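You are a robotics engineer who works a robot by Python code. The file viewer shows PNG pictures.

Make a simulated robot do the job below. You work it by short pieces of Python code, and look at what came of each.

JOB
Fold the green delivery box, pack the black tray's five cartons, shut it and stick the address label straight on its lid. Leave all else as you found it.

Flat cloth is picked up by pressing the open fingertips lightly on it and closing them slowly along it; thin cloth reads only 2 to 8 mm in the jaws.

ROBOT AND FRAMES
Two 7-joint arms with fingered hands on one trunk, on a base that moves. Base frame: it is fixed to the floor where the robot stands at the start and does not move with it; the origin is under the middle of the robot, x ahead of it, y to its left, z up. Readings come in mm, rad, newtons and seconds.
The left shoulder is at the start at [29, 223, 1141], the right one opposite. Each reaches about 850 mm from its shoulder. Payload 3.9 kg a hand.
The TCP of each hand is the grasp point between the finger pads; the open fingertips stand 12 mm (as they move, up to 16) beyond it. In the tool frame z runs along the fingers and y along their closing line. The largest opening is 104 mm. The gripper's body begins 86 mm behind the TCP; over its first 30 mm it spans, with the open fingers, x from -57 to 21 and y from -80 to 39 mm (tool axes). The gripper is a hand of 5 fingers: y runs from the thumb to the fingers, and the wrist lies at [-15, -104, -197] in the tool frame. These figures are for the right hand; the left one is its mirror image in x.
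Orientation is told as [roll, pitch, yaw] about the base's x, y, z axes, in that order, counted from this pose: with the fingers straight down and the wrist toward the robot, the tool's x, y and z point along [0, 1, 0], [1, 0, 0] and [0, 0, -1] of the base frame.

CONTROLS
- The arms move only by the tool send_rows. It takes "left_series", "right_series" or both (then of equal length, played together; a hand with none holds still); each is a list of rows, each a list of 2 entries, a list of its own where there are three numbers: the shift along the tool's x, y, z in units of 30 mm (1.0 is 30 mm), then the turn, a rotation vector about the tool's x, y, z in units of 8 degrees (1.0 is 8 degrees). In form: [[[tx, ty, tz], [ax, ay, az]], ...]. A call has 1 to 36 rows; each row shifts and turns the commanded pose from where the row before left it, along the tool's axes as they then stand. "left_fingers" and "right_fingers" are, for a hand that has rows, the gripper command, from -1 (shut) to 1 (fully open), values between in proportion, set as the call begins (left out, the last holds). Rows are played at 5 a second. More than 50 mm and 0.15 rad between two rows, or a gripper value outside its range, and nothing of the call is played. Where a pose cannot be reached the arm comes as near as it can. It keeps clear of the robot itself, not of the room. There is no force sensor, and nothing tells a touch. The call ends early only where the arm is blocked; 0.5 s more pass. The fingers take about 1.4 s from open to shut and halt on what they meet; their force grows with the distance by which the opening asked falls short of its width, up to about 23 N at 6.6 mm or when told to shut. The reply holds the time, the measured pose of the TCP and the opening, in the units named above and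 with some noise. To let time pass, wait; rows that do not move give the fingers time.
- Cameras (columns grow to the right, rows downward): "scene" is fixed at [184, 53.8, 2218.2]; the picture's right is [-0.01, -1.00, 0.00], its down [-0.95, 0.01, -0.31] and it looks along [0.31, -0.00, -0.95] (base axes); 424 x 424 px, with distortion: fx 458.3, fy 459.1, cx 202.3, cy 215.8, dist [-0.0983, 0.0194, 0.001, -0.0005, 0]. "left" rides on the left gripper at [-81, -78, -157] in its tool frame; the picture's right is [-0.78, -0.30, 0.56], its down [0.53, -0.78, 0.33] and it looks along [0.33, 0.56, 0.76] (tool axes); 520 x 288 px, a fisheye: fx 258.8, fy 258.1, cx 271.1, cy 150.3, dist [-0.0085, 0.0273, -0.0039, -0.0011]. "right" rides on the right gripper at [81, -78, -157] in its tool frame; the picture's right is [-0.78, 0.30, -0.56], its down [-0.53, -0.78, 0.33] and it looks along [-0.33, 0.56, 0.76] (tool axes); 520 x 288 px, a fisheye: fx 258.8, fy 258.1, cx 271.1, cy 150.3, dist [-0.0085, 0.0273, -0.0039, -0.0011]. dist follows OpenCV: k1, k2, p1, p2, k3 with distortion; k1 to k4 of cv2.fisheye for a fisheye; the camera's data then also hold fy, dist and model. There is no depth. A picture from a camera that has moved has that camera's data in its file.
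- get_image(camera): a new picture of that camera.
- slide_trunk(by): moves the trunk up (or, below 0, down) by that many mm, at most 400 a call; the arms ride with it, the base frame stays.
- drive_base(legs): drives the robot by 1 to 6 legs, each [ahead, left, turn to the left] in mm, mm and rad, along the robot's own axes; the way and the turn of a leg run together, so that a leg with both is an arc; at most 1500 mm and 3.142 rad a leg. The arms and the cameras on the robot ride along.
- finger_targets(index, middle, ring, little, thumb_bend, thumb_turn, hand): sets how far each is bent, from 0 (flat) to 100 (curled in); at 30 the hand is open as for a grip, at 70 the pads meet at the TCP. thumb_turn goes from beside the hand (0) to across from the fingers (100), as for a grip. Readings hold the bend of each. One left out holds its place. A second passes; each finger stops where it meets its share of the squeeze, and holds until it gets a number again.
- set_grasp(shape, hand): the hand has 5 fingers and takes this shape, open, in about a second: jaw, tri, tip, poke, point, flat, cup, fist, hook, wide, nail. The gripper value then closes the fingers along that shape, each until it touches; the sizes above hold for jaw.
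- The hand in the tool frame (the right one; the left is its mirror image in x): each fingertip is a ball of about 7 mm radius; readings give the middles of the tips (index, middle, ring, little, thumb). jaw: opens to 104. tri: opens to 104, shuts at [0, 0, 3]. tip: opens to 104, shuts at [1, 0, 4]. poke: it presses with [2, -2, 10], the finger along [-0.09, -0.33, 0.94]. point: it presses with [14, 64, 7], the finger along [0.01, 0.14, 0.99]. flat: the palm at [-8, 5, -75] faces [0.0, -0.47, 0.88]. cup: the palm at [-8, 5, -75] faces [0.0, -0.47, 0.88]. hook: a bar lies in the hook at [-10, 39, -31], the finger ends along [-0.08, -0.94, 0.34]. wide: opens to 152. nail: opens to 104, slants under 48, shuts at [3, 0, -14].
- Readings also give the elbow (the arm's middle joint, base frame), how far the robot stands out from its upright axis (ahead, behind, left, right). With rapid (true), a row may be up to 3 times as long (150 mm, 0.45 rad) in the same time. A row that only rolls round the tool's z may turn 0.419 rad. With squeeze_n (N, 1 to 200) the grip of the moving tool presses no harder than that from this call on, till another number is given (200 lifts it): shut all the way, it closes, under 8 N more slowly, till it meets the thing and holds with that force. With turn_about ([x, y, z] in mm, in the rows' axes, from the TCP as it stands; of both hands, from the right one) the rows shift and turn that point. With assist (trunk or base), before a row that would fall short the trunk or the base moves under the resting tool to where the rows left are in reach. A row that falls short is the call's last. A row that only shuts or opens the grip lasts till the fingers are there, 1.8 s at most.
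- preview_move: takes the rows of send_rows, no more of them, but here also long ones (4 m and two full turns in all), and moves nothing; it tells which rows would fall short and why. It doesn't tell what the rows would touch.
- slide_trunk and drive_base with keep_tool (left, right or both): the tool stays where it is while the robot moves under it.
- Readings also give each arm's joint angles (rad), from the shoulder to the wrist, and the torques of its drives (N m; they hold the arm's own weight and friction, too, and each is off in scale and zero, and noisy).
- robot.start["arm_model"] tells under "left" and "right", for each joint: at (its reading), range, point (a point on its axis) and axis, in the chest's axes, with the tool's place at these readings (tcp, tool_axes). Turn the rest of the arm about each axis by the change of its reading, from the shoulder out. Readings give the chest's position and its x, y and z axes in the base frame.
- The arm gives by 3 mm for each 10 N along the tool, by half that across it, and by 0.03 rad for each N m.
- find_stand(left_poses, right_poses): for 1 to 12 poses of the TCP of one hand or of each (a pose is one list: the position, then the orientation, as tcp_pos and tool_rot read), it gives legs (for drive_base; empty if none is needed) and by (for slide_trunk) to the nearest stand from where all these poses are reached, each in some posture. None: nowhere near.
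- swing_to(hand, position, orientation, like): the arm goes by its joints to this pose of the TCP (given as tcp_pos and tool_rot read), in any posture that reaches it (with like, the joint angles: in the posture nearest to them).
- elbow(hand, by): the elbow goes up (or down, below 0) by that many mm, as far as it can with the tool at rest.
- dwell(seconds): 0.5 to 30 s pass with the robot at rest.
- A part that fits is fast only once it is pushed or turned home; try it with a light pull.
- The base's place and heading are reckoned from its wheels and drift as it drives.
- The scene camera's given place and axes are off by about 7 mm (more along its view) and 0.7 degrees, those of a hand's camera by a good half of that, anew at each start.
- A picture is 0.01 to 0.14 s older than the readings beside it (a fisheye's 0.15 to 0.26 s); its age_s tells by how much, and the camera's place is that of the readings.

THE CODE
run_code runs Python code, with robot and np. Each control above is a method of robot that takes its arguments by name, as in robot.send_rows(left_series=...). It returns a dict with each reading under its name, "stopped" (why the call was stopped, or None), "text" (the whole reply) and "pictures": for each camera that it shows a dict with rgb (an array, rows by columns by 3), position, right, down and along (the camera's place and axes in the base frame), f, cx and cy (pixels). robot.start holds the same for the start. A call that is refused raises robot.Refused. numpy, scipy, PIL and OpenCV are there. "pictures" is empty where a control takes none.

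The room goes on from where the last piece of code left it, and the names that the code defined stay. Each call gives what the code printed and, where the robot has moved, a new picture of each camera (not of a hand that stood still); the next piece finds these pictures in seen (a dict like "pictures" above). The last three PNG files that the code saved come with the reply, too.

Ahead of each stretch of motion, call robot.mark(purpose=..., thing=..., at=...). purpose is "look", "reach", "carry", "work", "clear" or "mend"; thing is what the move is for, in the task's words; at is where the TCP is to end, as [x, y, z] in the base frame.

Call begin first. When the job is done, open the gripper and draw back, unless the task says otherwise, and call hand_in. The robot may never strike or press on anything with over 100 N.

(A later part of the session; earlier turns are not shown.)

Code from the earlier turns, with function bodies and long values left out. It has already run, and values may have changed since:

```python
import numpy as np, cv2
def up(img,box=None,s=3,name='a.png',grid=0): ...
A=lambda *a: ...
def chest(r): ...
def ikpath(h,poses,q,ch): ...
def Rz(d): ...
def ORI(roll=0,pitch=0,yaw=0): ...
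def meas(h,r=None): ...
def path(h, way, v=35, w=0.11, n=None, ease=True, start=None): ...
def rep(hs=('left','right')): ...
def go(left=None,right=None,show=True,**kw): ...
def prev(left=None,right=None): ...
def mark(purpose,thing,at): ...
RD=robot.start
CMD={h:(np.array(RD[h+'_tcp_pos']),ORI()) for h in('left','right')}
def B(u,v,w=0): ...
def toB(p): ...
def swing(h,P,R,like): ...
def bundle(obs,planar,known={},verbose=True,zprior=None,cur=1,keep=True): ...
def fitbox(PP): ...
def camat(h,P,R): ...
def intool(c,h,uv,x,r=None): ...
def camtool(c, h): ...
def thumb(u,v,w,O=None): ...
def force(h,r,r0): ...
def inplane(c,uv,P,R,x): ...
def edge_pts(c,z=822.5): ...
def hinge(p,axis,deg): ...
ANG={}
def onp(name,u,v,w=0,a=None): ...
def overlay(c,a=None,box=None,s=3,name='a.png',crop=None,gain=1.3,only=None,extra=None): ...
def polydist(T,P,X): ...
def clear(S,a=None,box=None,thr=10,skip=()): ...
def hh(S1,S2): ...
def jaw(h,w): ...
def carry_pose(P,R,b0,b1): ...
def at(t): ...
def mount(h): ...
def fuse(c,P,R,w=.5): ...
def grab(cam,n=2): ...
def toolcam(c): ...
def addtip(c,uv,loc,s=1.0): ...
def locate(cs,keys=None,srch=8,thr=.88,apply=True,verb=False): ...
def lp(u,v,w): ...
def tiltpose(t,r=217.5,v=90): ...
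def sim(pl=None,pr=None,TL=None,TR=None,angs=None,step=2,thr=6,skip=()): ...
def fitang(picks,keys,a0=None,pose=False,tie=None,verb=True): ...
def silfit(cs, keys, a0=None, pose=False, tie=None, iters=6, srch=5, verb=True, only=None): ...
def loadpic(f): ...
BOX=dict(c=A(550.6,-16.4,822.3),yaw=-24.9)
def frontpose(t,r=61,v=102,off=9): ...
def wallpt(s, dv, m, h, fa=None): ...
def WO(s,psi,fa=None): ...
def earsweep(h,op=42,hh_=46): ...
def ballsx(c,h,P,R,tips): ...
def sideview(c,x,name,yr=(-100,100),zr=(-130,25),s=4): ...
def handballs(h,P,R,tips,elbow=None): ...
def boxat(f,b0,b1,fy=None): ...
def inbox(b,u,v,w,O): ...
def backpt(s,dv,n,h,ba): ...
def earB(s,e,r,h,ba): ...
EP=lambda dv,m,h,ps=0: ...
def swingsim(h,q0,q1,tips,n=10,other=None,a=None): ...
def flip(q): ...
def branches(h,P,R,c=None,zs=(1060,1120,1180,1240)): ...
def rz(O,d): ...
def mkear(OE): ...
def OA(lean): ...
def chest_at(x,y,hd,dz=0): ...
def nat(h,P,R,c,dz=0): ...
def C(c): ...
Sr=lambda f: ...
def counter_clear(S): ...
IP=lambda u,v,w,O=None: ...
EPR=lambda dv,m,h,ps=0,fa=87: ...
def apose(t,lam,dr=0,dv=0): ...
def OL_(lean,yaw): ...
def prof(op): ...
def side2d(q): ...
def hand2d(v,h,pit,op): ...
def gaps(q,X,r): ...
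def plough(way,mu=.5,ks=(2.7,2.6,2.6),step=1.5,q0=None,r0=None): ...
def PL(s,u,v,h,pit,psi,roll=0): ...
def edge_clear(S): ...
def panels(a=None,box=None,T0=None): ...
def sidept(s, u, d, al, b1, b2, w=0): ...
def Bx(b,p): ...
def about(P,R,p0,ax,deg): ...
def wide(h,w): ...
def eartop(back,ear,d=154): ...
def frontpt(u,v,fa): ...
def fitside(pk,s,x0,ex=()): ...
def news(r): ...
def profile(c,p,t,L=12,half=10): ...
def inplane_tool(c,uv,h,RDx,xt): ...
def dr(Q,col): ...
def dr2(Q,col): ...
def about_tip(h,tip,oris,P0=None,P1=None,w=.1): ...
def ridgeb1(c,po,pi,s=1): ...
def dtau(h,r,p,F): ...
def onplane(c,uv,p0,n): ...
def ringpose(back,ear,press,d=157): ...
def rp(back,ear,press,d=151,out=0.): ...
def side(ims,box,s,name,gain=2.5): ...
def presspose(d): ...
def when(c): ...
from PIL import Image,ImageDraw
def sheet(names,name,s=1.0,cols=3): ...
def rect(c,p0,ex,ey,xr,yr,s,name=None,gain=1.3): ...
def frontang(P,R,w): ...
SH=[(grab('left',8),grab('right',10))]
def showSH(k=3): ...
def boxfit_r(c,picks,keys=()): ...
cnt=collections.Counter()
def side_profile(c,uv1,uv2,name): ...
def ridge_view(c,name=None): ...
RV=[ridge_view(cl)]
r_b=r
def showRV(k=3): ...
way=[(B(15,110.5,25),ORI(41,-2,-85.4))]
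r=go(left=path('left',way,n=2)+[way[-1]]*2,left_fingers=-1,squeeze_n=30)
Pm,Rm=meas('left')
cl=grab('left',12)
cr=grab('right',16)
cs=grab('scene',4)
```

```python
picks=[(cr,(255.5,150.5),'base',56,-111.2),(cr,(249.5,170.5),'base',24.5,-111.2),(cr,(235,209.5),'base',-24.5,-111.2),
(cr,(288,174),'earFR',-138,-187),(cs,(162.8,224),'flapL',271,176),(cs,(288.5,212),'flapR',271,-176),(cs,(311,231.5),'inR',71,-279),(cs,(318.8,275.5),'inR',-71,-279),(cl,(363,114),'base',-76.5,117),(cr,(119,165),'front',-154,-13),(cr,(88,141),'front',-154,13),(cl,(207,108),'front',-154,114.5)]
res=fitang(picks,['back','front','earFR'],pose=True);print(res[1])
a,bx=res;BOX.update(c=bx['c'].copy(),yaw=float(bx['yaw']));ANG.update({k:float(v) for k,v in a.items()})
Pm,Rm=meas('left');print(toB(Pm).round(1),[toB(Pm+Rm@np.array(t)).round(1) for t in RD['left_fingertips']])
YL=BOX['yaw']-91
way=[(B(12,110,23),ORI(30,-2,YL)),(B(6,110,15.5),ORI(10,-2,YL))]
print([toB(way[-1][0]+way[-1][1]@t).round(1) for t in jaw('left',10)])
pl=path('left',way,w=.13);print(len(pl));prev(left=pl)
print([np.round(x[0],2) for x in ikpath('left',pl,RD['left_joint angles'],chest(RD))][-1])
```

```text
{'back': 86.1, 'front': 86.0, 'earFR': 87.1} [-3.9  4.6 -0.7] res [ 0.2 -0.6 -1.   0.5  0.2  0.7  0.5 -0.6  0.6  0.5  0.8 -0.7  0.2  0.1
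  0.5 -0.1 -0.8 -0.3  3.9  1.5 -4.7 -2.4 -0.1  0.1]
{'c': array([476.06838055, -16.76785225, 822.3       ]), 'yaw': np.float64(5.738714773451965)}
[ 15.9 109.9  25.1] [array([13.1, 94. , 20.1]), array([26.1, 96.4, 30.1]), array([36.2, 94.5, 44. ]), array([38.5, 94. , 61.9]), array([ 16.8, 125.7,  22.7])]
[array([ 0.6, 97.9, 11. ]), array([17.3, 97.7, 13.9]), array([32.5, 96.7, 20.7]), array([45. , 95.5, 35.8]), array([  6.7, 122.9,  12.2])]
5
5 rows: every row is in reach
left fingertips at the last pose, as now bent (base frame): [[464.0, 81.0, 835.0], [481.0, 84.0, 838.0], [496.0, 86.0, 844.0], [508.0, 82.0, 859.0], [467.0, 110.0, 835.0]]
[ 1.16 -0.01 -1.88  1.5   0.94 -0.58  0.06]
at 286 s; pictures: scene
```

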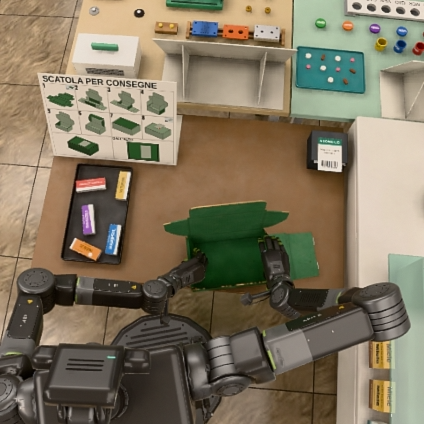

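```python
mark('work','green delivery box',way[-1][0])
r=go(left=pl,left_fingers=2*27/104-1,squeeze_n=30,show=False)
c_open=grab('right',8)
r=go(left=[way[-1]]*3,left_fingers=-1,squeeze_n=30)
Pm,Rm=meas('left');print(toB(Pm).round(1),[toB(Pm+Rm@np.array(t)).round(1) for t in RD['left_fingertips']])
rep(('right',))
cl=grab('left',12);cr=grab('right',16);RV.append(ridge_view(cl));SH.append((cl,cr))
showRV();side([c_open,cr],(20,25,110,105),8,'b.png',3.5)
up(cl['rgb'],None,2.6,'c.png',20)
```

```text
t 289.8 stopped None
left tcp [468.9  96.8 836.6] rpy [ 12.   -2.1 -85.8] err [-2.1  3.5 -1.2] [ 0.1 -2.  -0.5] w 11.1 elbow [393.8, 489.5, 1133.0]
   q [1.169, 0.0, -1.908, 1.531, 0.859, -0.571, 0.126] tau [15.11, -4.05, 7.06, 2.27, -0.3, 1.1, 0.09] bend [67.0, 68.0, 67.0, 68.0, 67.0, 100.0]
   tips [[-6.5, 10.8, 4.3], [10.8, 11.7, 1.7], [27.2, 13.1, -0.9], [41.8, 11.7, -12.6], [-0.3, -7.6, 1.0]]
[  4.2 113.7  14.3] [array([ -1.5, 102.9,   9.1]), array([ 14.8, 101.7,  15.3]), array([ 30.3, 100.1,  21.3]), array([ 42.2, 101.7,  35.7]), array([  4.3, 121.3,  13. ])]
t 289.8 stopped None
right tcp [ 460.2 -125.6  879.6] rpy [-0.3 -9.7  6.5] err [-0.2  0.4  3.1] [-0.3 -0.8  0. ] w 131.3 elbow [271.2, -295.5, 1320.9]
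   q [-0.443, 1.815, -0.742, 2.246, 2.496, 0.759, -0.81] tau [3.23, 10.85, 2.1, 1.27, 0.0, -0.18, 0.13] bend [22.0, 22.0, 20.0, 14.0, 0.0, 100.0]
   tips [[5.7, 73.8, -5.9], [-10.5, 72.7, -5.6], [-28.8, 74.3, -9.4], [-43.0, 68.0, -28.0], [-0.7, -73.5, -7.2]]
at 290 s; pictures: scene, left, a.png, b.png, c.png
```

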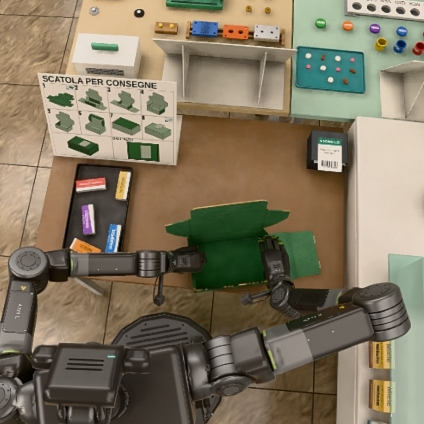

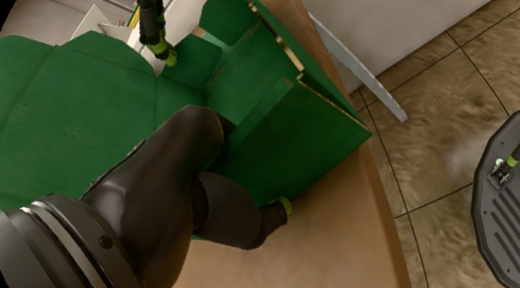

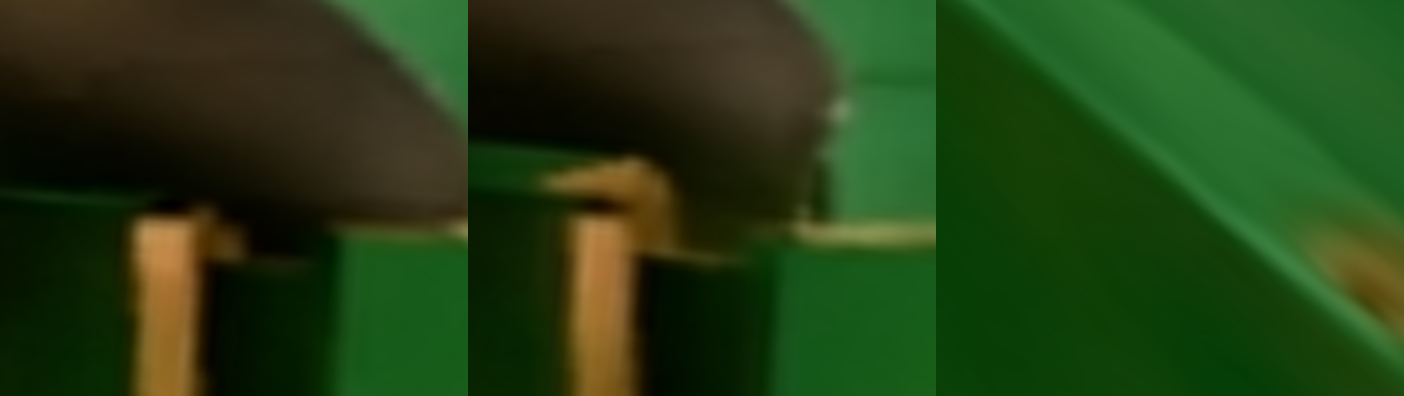

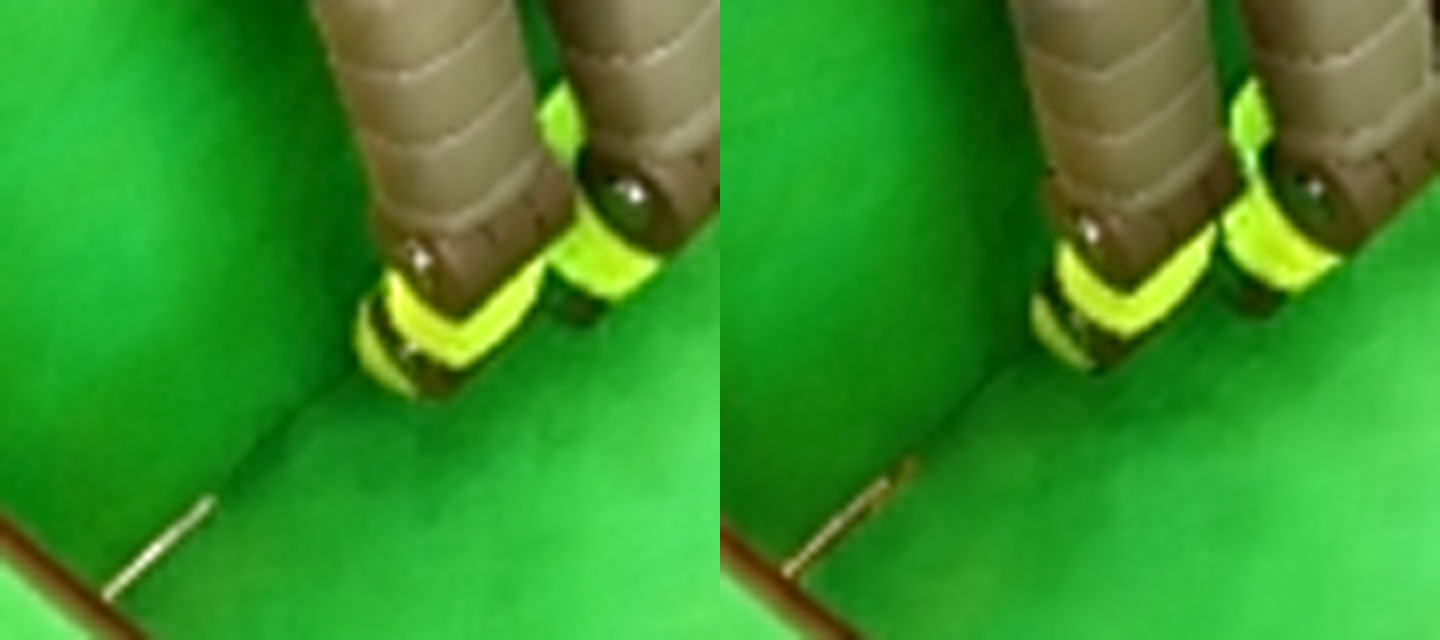

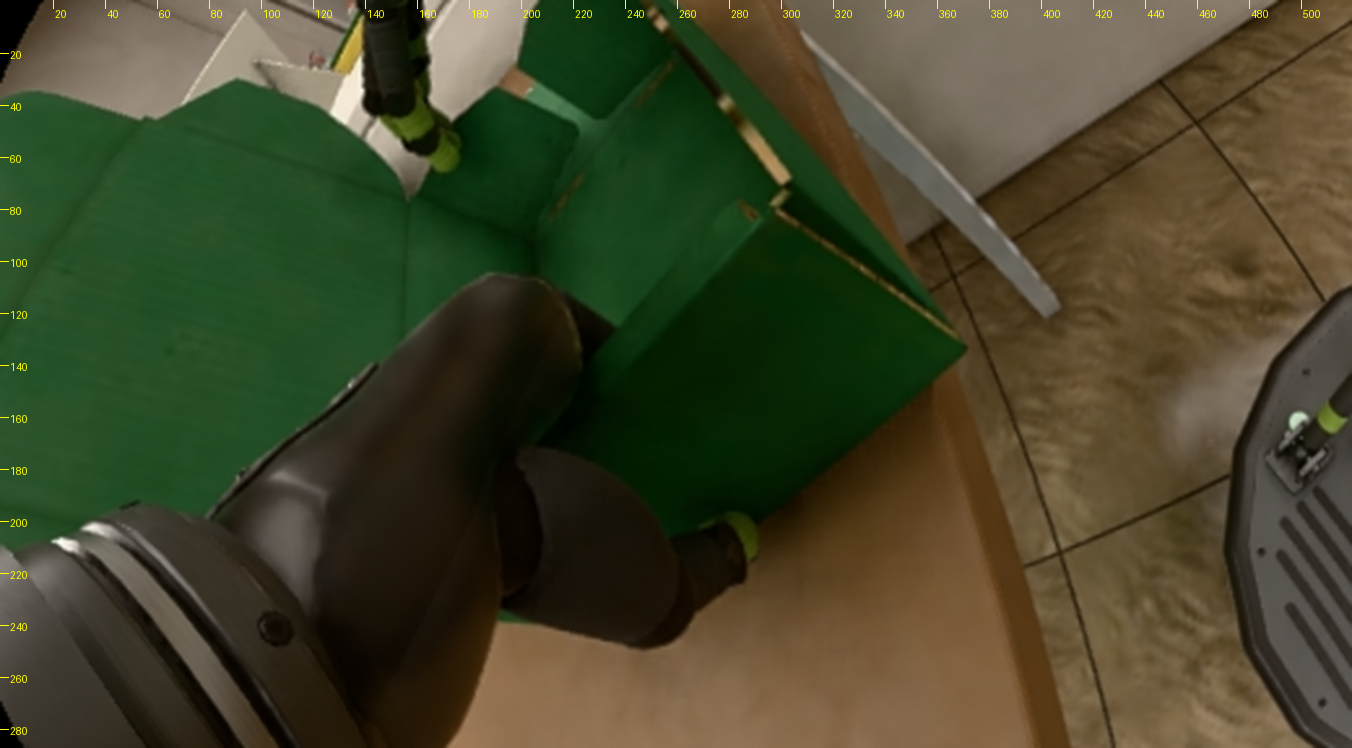

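```python
cl=grab('left',24);cr=grab('right',24)
print(toB(C(cl)['position']).round(1))
up(np.clip(np.asarray(cl['rgb'],float)*1.6,0,255).astype(np.uint8),(265,58,315,100),22,'a.png',5)
im,xs,ys=rect(cl,B(-73,0,0),-Rz(BOX['yaw'])[:,1],A(0,0,-1.),(-140,-85),(-95,-50),18,'b.png',1.6)
up(np.clip(np.asarray(cr['rgb'],float)*3.5,0,255).astype(np.uint8),(22,70,62,102),26,'c.png',5)
```

```text
[-105.   198.9  151.6]
at 290 s; pictures: a.png, b.png, c.png
```

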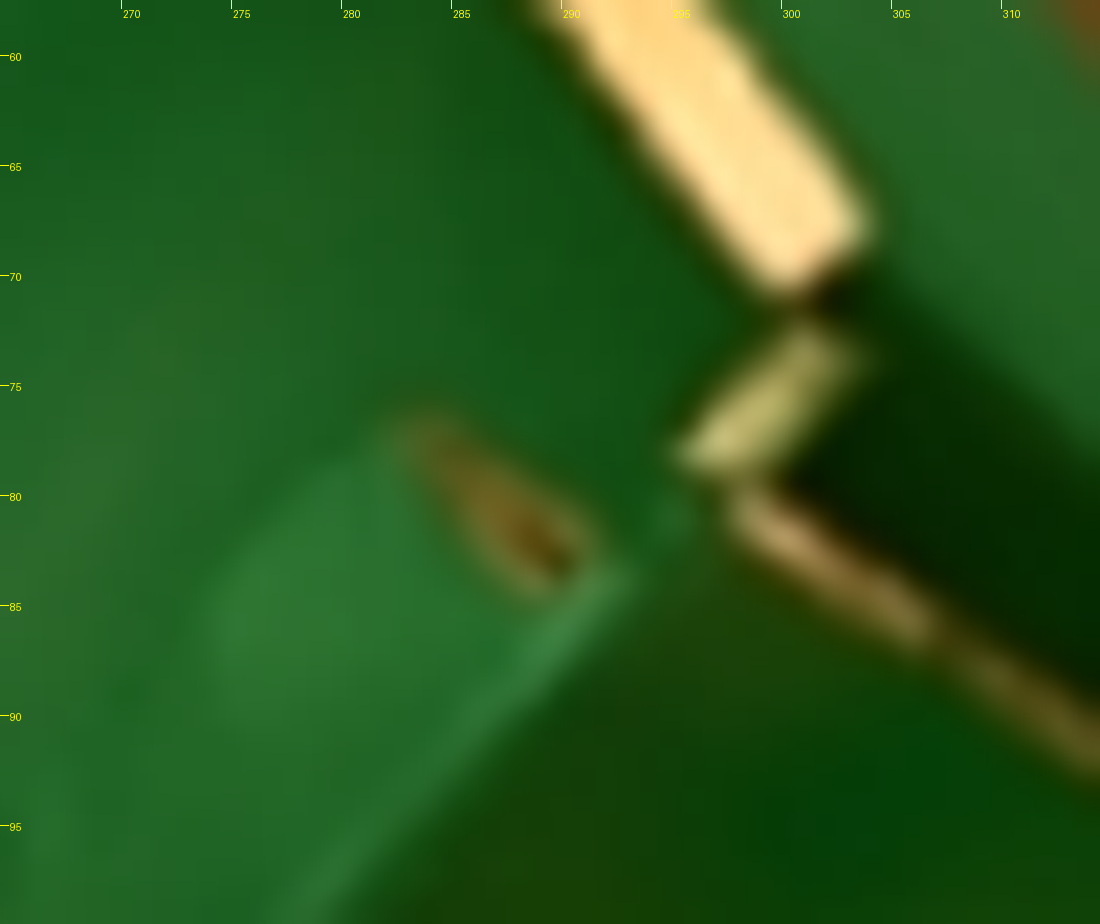

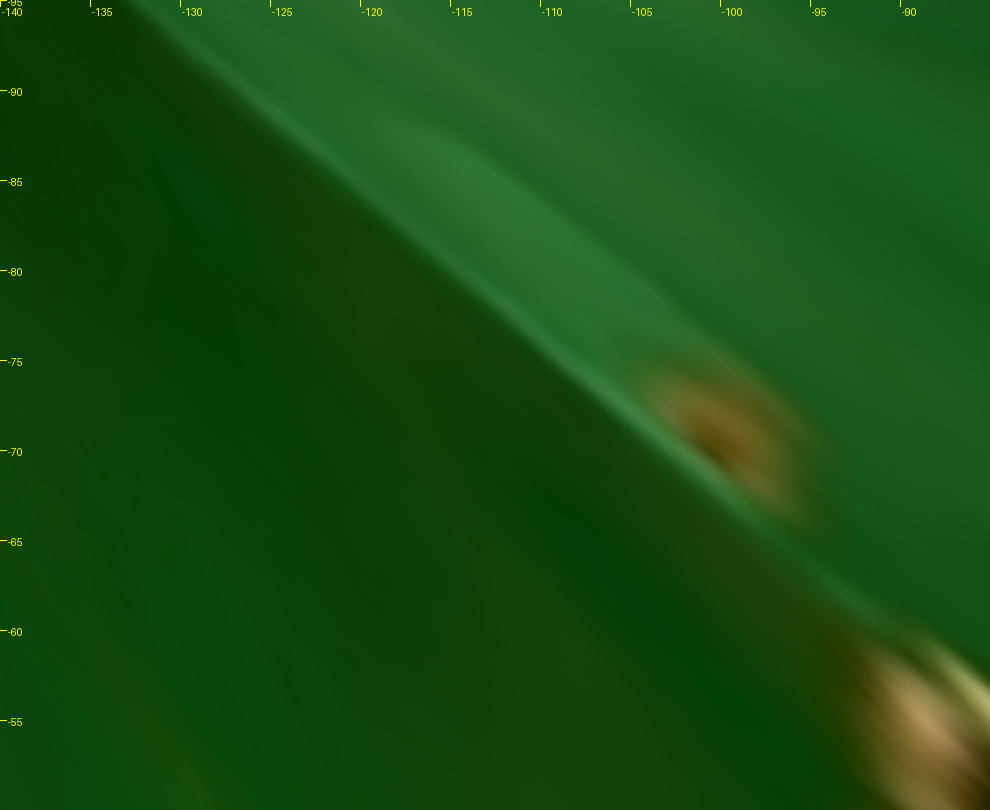

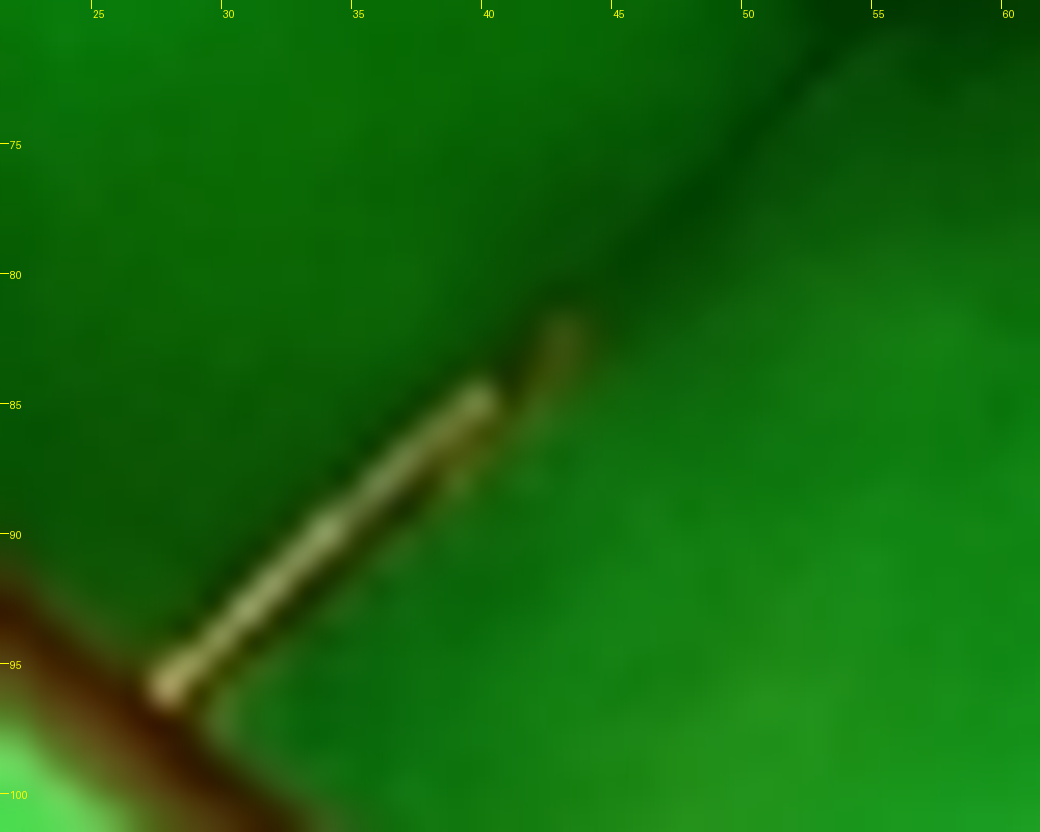

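```python
c_firm=cr;l_firm=cl
Pm,Rm=meas('left')
tgt=(B(5,113,15),ORI(11,-1.5,-85.6))
r=go(left=[tgt]*3,left_fingers=-1,squeeze_n=9)
cl=grab('left',16);cr=grab('right',24)
side([c_firm,cr],(22,70,62,102),18,'a.png',3.5)
side([l_firm,cl],(265,58,315,100),14,'b.png',1.8)
```

```text
t 290.9 stopped None
left tcp [467.6  97.1 836.7] rpy [ 12.6  -1.5 -86.1] err [-2.1  0.9 -0.6] [ 0.1 -1.6 -0.4] w 10.4 elbow [399.3, 493.1, 1132.6]
   q [1.166, 0.003, -1.906, 1.546, 0.829, -0.588, 0.138] tau [15.23, -1.91, 5.18, 2.15, -0.02, 0.32, 0.01] bend [66.0, 67.0, 66.0, 68.0, 67.0, 100.0]
   tips [[-4.6, 10.9, 3.9], [10.9, 12.9, 2.6], [26.7, 12.9, 0.6], [42.9, 12.2, -12.2], [-0.7, -7.8, 1.9]]
at 291 s; pictures: scene, a.png, b.png
```

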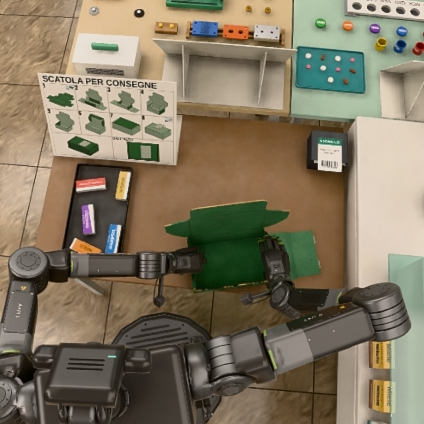

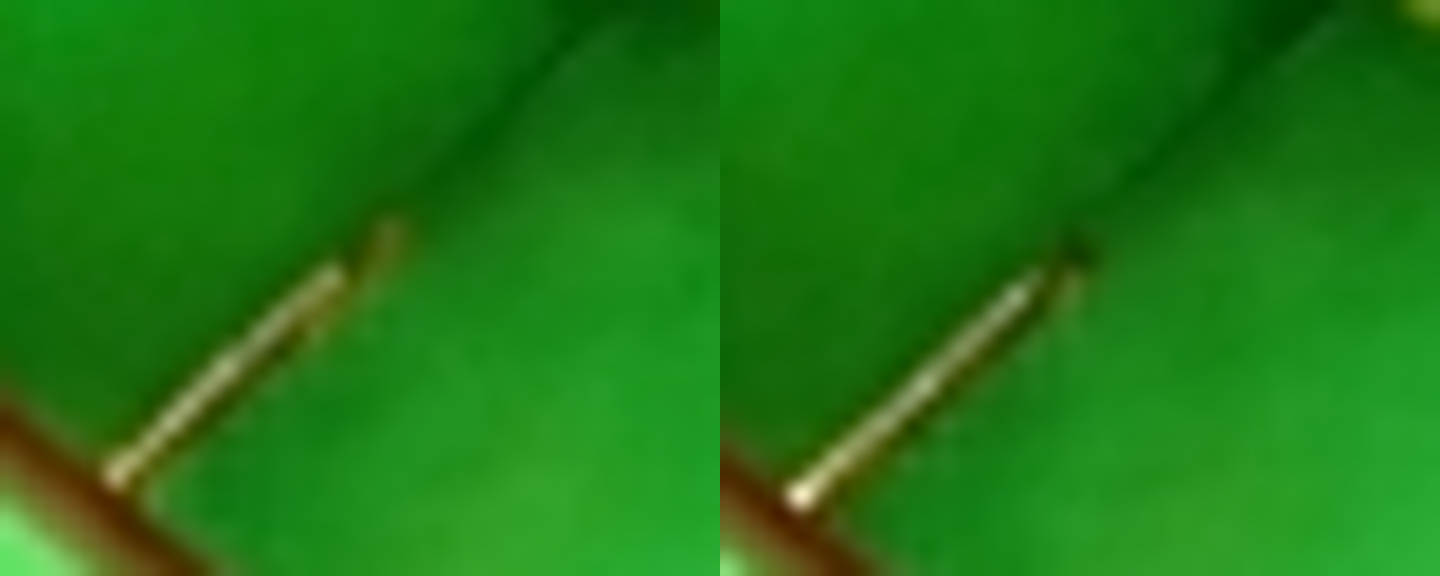

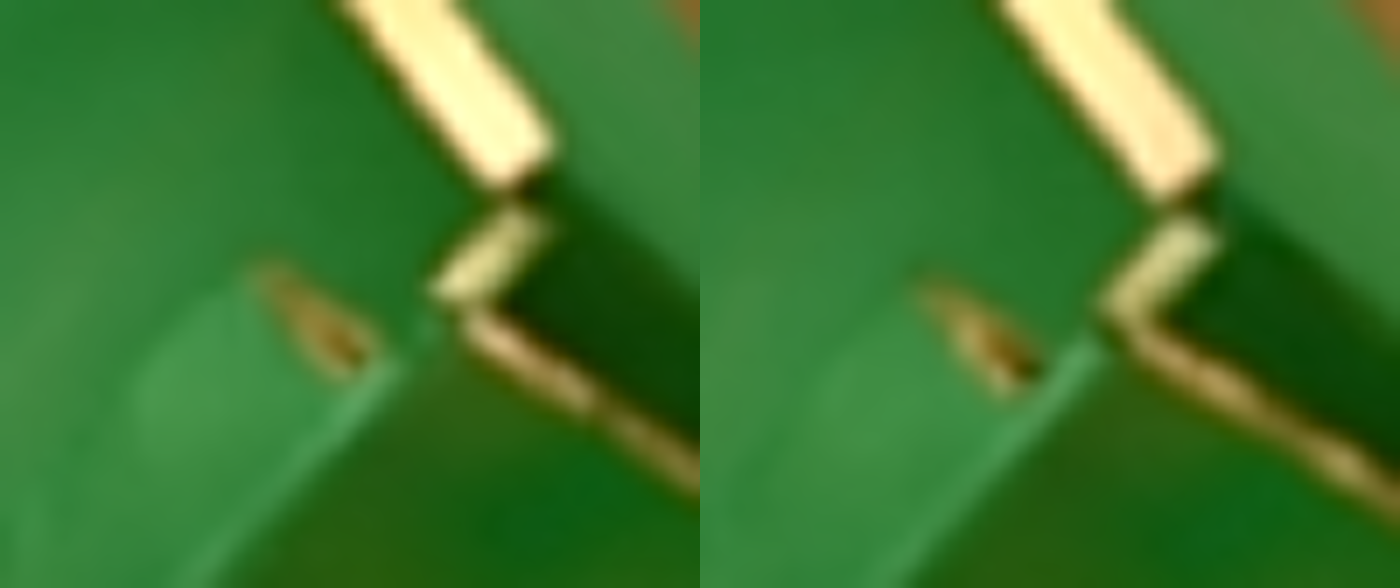

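```python
c9=cr;l9=cl
r=go(left=[tgt]*4,left_fingers=-1,squeeze_n=3)
cl=grab('left',16);cr=grab('right',24)
side([c9,cr],(22,70,62,102),18,'a.png',3.5)
side([l9,cl],(265,58,315,100),14,'b.png',1.8)
print([l for l in r['text'].split('\n') if l.split(':')[0] not in cnt])
```

```text
t 292.0 stopped None
left tcp [467.8  97.4 837. ] rpy [ 12.7  -1.5 -86.1] err [-1.9  1.2 -0.3] [ 0.1 -1.7 -0.4] w 10.4 elbow [399.3, 493.1, 1132.6]
   q [1.168, 0.003, -1.906, 1.546, 0.829, -0.59, 0.138] tau [14.54, -2.3, 5.22, 2.37, -0.21, 0.31, 0.01] bend [66.0, 64.0, 67.0, 69.0, 67.0, 100.0]
   tips [[-5.6, 12.2, 3.9], [10.8, 15.0, 3.0], [27.3, 12.2, -0.3], [42.9, 12.2, -12.2], [-0.4, -8.6, 2.0]]
[]
at 292 s; pictures: scene, a.png, b.png
```

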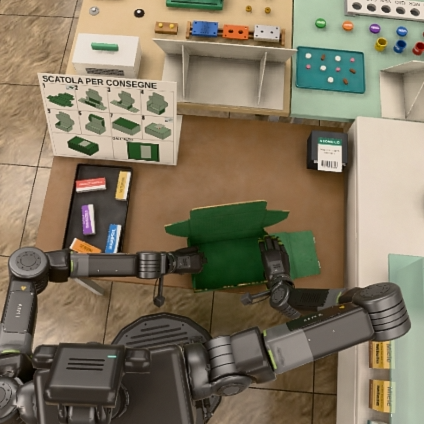

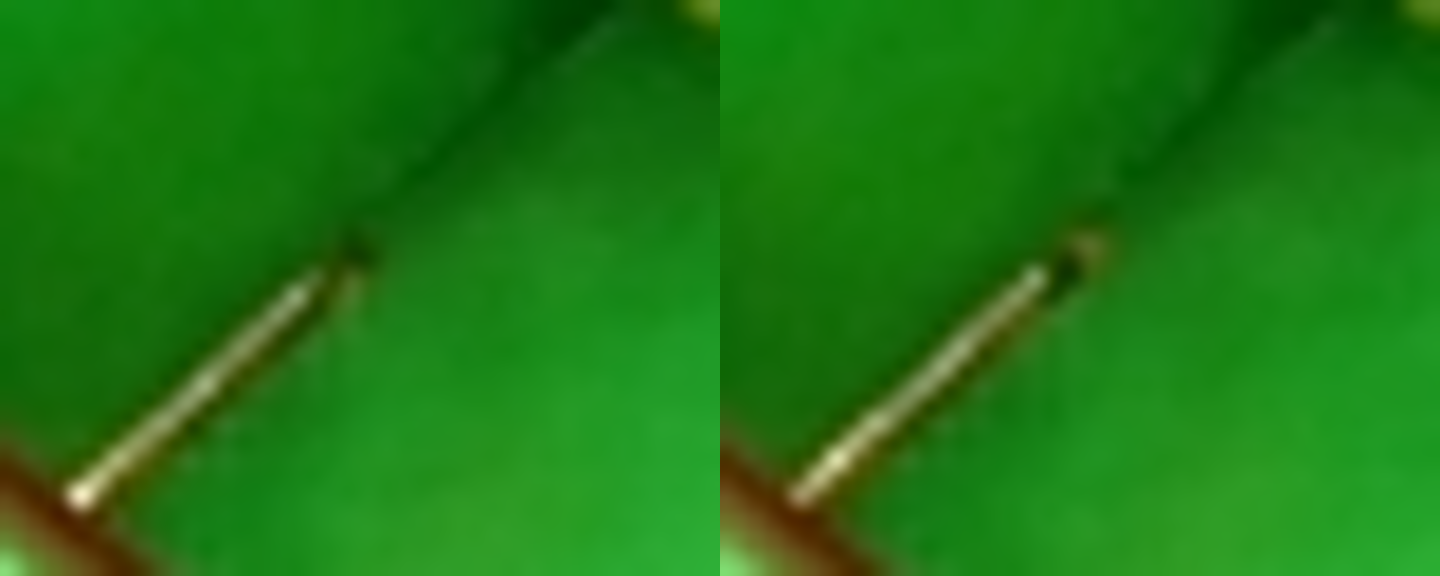

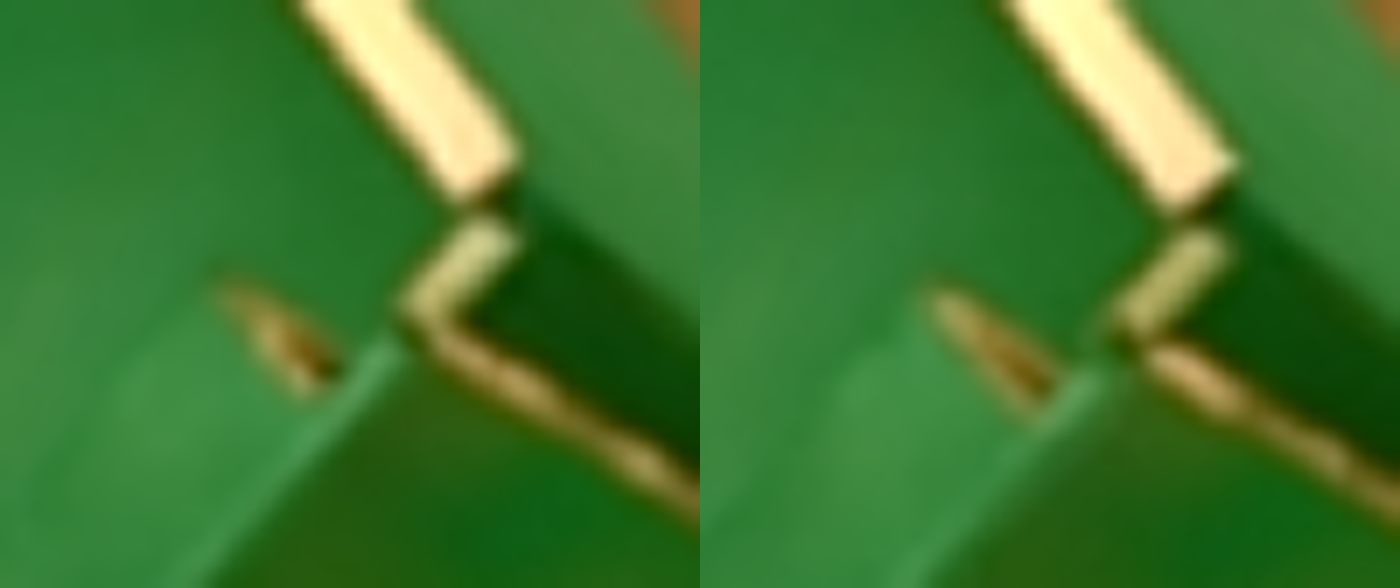

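```python
YL=-85.6
way=[(B(11,112,25),ORI(30,-2,YL)),(B(16,111.5,27),ORI(41,-2,YL))]
pl=path('left',way,w=.14);print(len(pl))
r=go(left=pl,left_fingers=2*14/104-1,squeeze_n=6)
cl=grab('left',12);cr=grab('right',16);RV.append(ridge_view(cl));SH.append((cl,cr));r_b=r
showRV(2);side([c9,cr],(22,70,62,102),18,'b.png',3.5)
```

```text
5
t 293.5 stopped None
left tcp [478.5  96.2 850.7] rpy [ 42.5  -2.5 -86.1] err [-2.3  0.4  1.4] [-0.4 -1.5 -0.5] w 14.4 elbow [354.1, 495.4, 1070.5]
   q [0.946, 0.042, -1.871, 1.703, -0.047, -0.881, 0.34] tau [11.01, -2.77, 3.51, 3.48, -0.21, 0.3, -0.11] bend [64.0, 65.0, 65.0, 65.0, 64.0, 100.0]
   tips [[-5.8, 14.0, 3.7], [11.3, 13.8, 3.5], [27.2, 14.5, 0.1], [43.0, 15.8, -11.1], [0.0, -13.7, 3.7]]
at 294 s; pictures: scene, left, a.png, b.png
```

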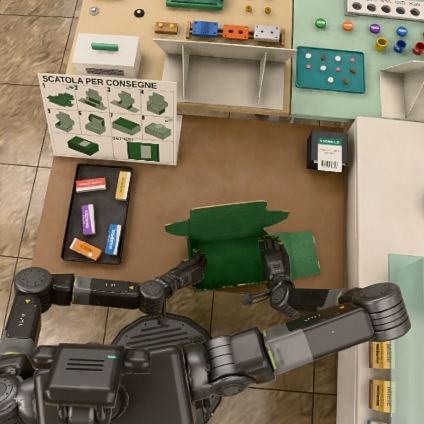

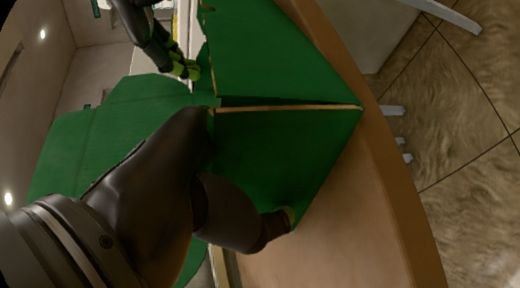

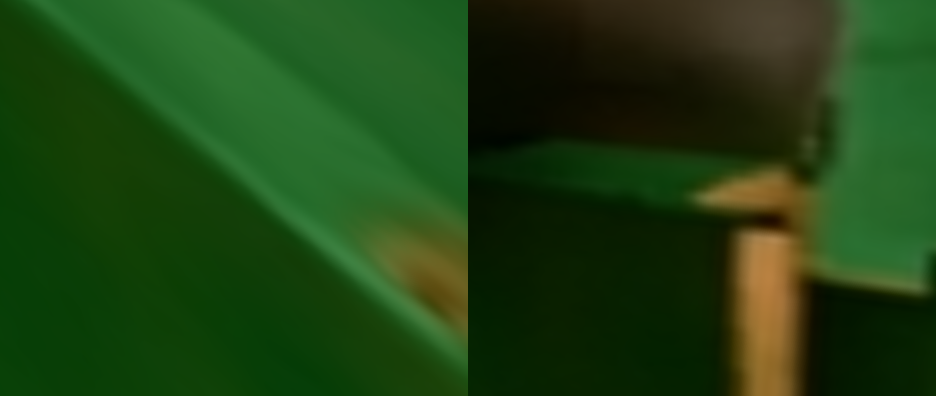

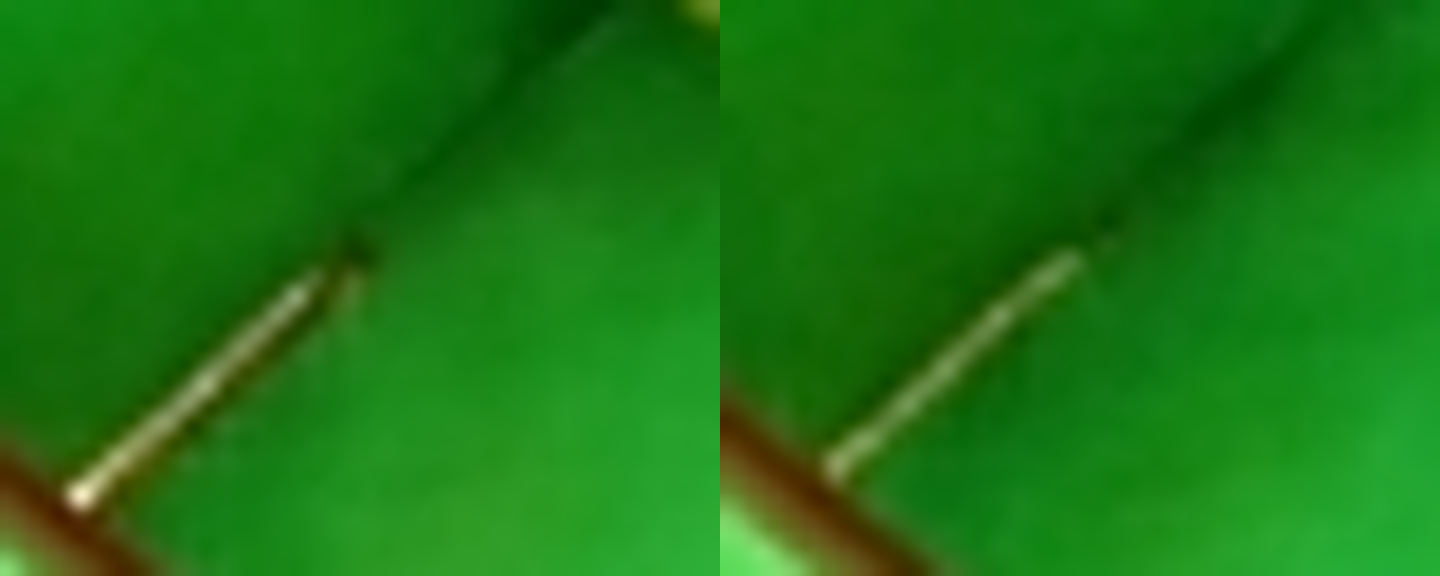

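```python
way=[(B(15,111.5,23),ORI(41,-2,YL)),(B(15,111.5,8),ORI(43,-2,YL))]
mark('work','green delivery box',way[-1][0])
r=go(left=path('left',way,n=4),left_fingers=2*14/104-1,squeeze_n=6)
Pm,Rm=meas('left');print(toB(Pm).round(1),'contact',toB(Pm+Rm@A(-9,7,-85)).round(1),'F',force('left',r,r_b))
cl=grab('left',12);cr=grab('right',16);RV.append(ridge_view(cl));SH.append((cl,cr))
showRV(2);side([SH[-2][1],cr],(22,70,62,102),18,'b.png',3.5)
print([l for l in r['text'].split('\n') if l.split(':')[0] not in cnt])
```

```text
t 294.9 stopped None
left tcp [474.8  92.  844.4] rpy [ 41.4  -3.  -85.9] err [-5.  -3.7 14.1] [-1.1  1.6 -0.4] w 13.2 elbow [355.2, 492.0, 1069.6]
   q [0.942, 0.028, -1.88, 1.677, -0.047, -0.862, 0.367] tau [2.56, 2.22, -7.21, -2.16, 1.9, -0.99, -0.85] bend [64.0, 65.0, 65.0, 65.0, 65.0, 100.0]
   tips [[-5.8, 14.0, 3.7], [11.3, 13.8, 3.5], [27.2, 14.5, 0.1], [43.0, 15.8, -11.1], [1.1, -17.0, 4.9]]
[  9.6 108.3  22.1] contact [-53.4 106.2  80.2] F [  1.7   1.7 -21.5]
[]
at 295 s; pictures: scene, left, a.png, b.png
```

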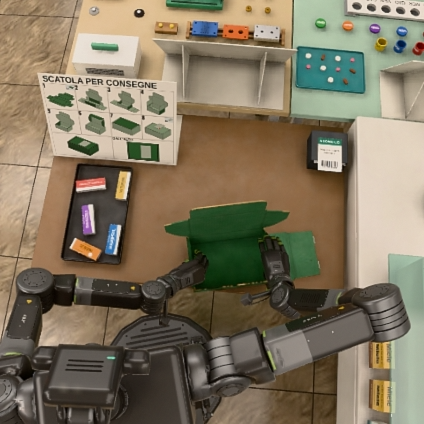

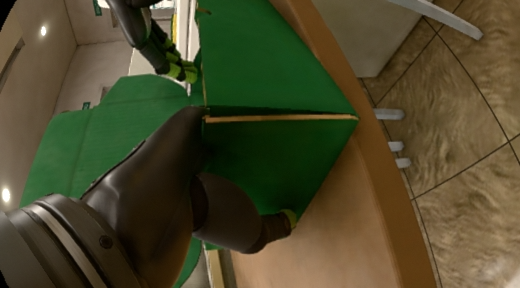

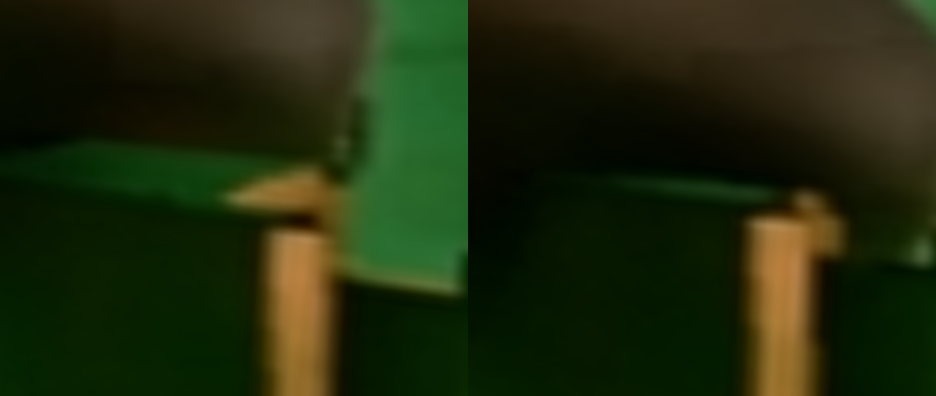

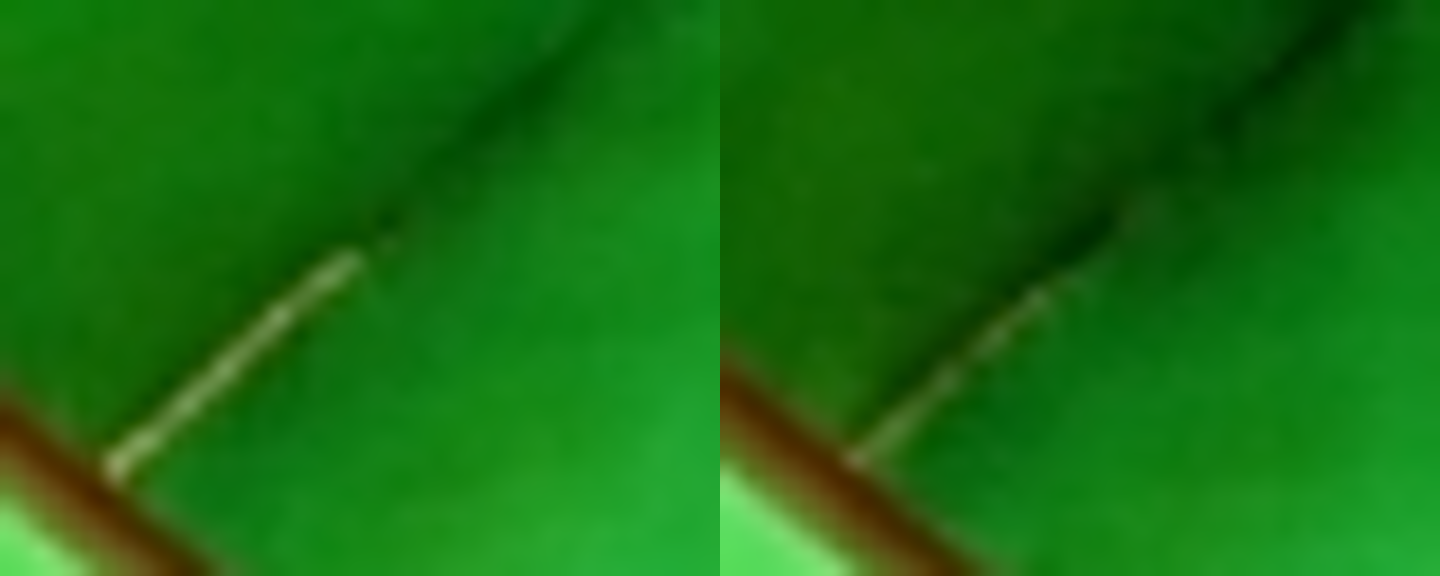

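```python
r=go(left=[CMD['left']]*3,left_fingers=-1,squeeze_n=30)
Pm,Rm=meas('left');print(toB(Pm).round(1),'contact',toB(Pm+Rm@A(-9,7,-85)).round(1),'F',force('left',r,r_b))
cl=grab('left',12);cr=grab('right',16);RV.append(ridge_view(cl));SH.append((cl,cr))
showRV(2);side([SH[-2][1],cr],(22,70,62,102),18,'b.png',3.5)
print([l for l in r['text'].split('\n') if l.split(':')[0] not in cnt])
```

```text
t 296.5 stopped None
left tcp [474.4  91.9 843.9] rpy [ 41.4  -2.4 -86. ] err [-5.4 -3.8 13.6] [-0.5  1.6 -0.5] w 0.6 elbow [356.9, 488.1, 1071.0]
   q [0.948, 0.024, -1.883, 1.677, -0.033, -0.867, 0.36] tau [4.15, 2.83, -6.6, -2.19, 1.47, -1.04, -0.9] bend [71.0, 71.0, 71.0, 71.0, 65.0, 100.0]
   tips [[-2.3, 4.3, 3.7], [11.4, 5.7, 2.5], [28.6, 3.7, 2.1], [44.4, 5.4, -12.4], [1.1, -13.4, 2.8]]
[  9.2 108.3  21.6] contact [-53.8 105.6  79.7] F [  3.2   1.5 -20. ]
[]
at 297 s; pictures: scene, left, a.png, b.png
```

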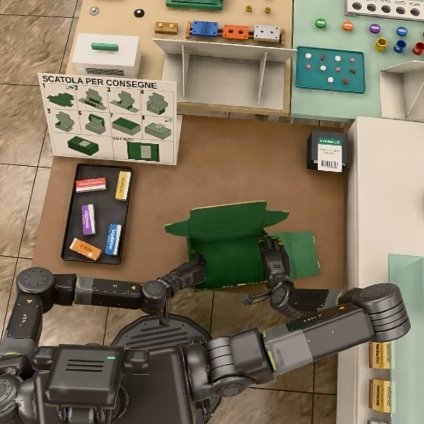

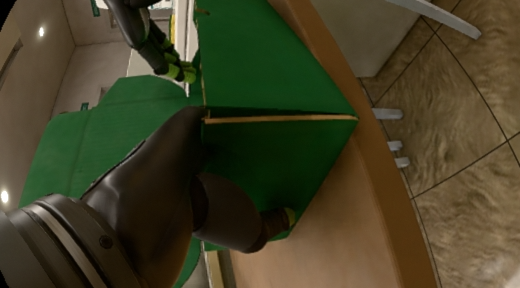

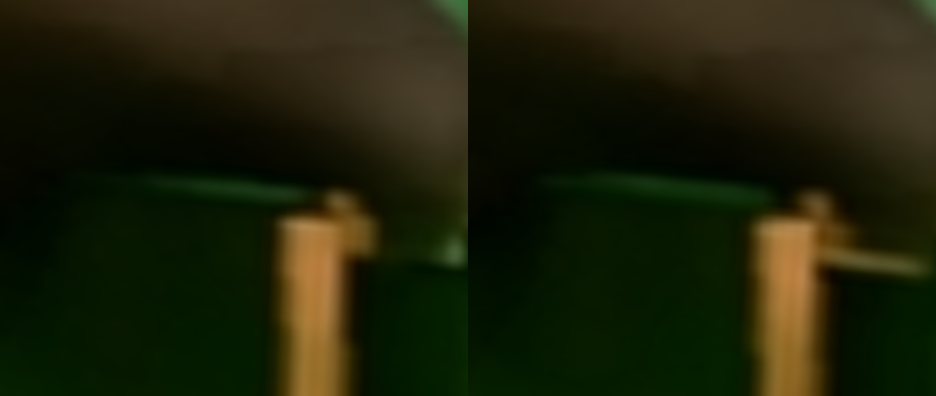

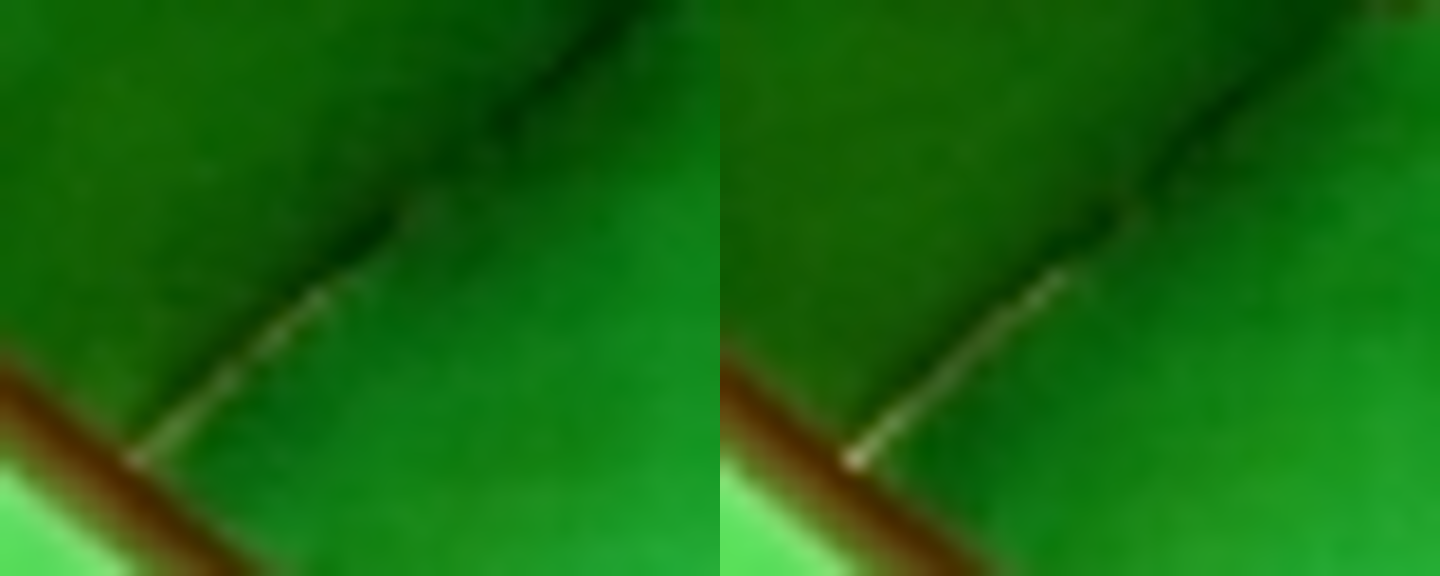

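```python
picks=[(cr,(255.5,150.5),'base',56,-111.2)]
up(cr['rgb'],None,2.6,'c.png',20)
Pm,Rm=meas('right');ringp=toB(Pm+Rm@np.array(RD['right_fingertips'][2]));print(toB(Pm).round(1),ringp.round(1))
overlay(cr,None,None,2.6,'a.png');overlay(grab('scene',3),None,None,5,'b.png',(140,170,330,310))
```

```text
[ -27.5 -106.5   57.4] [  44.1 -132.    79.6]
at 297 s; pictures: c.png, a.png, b.png
```

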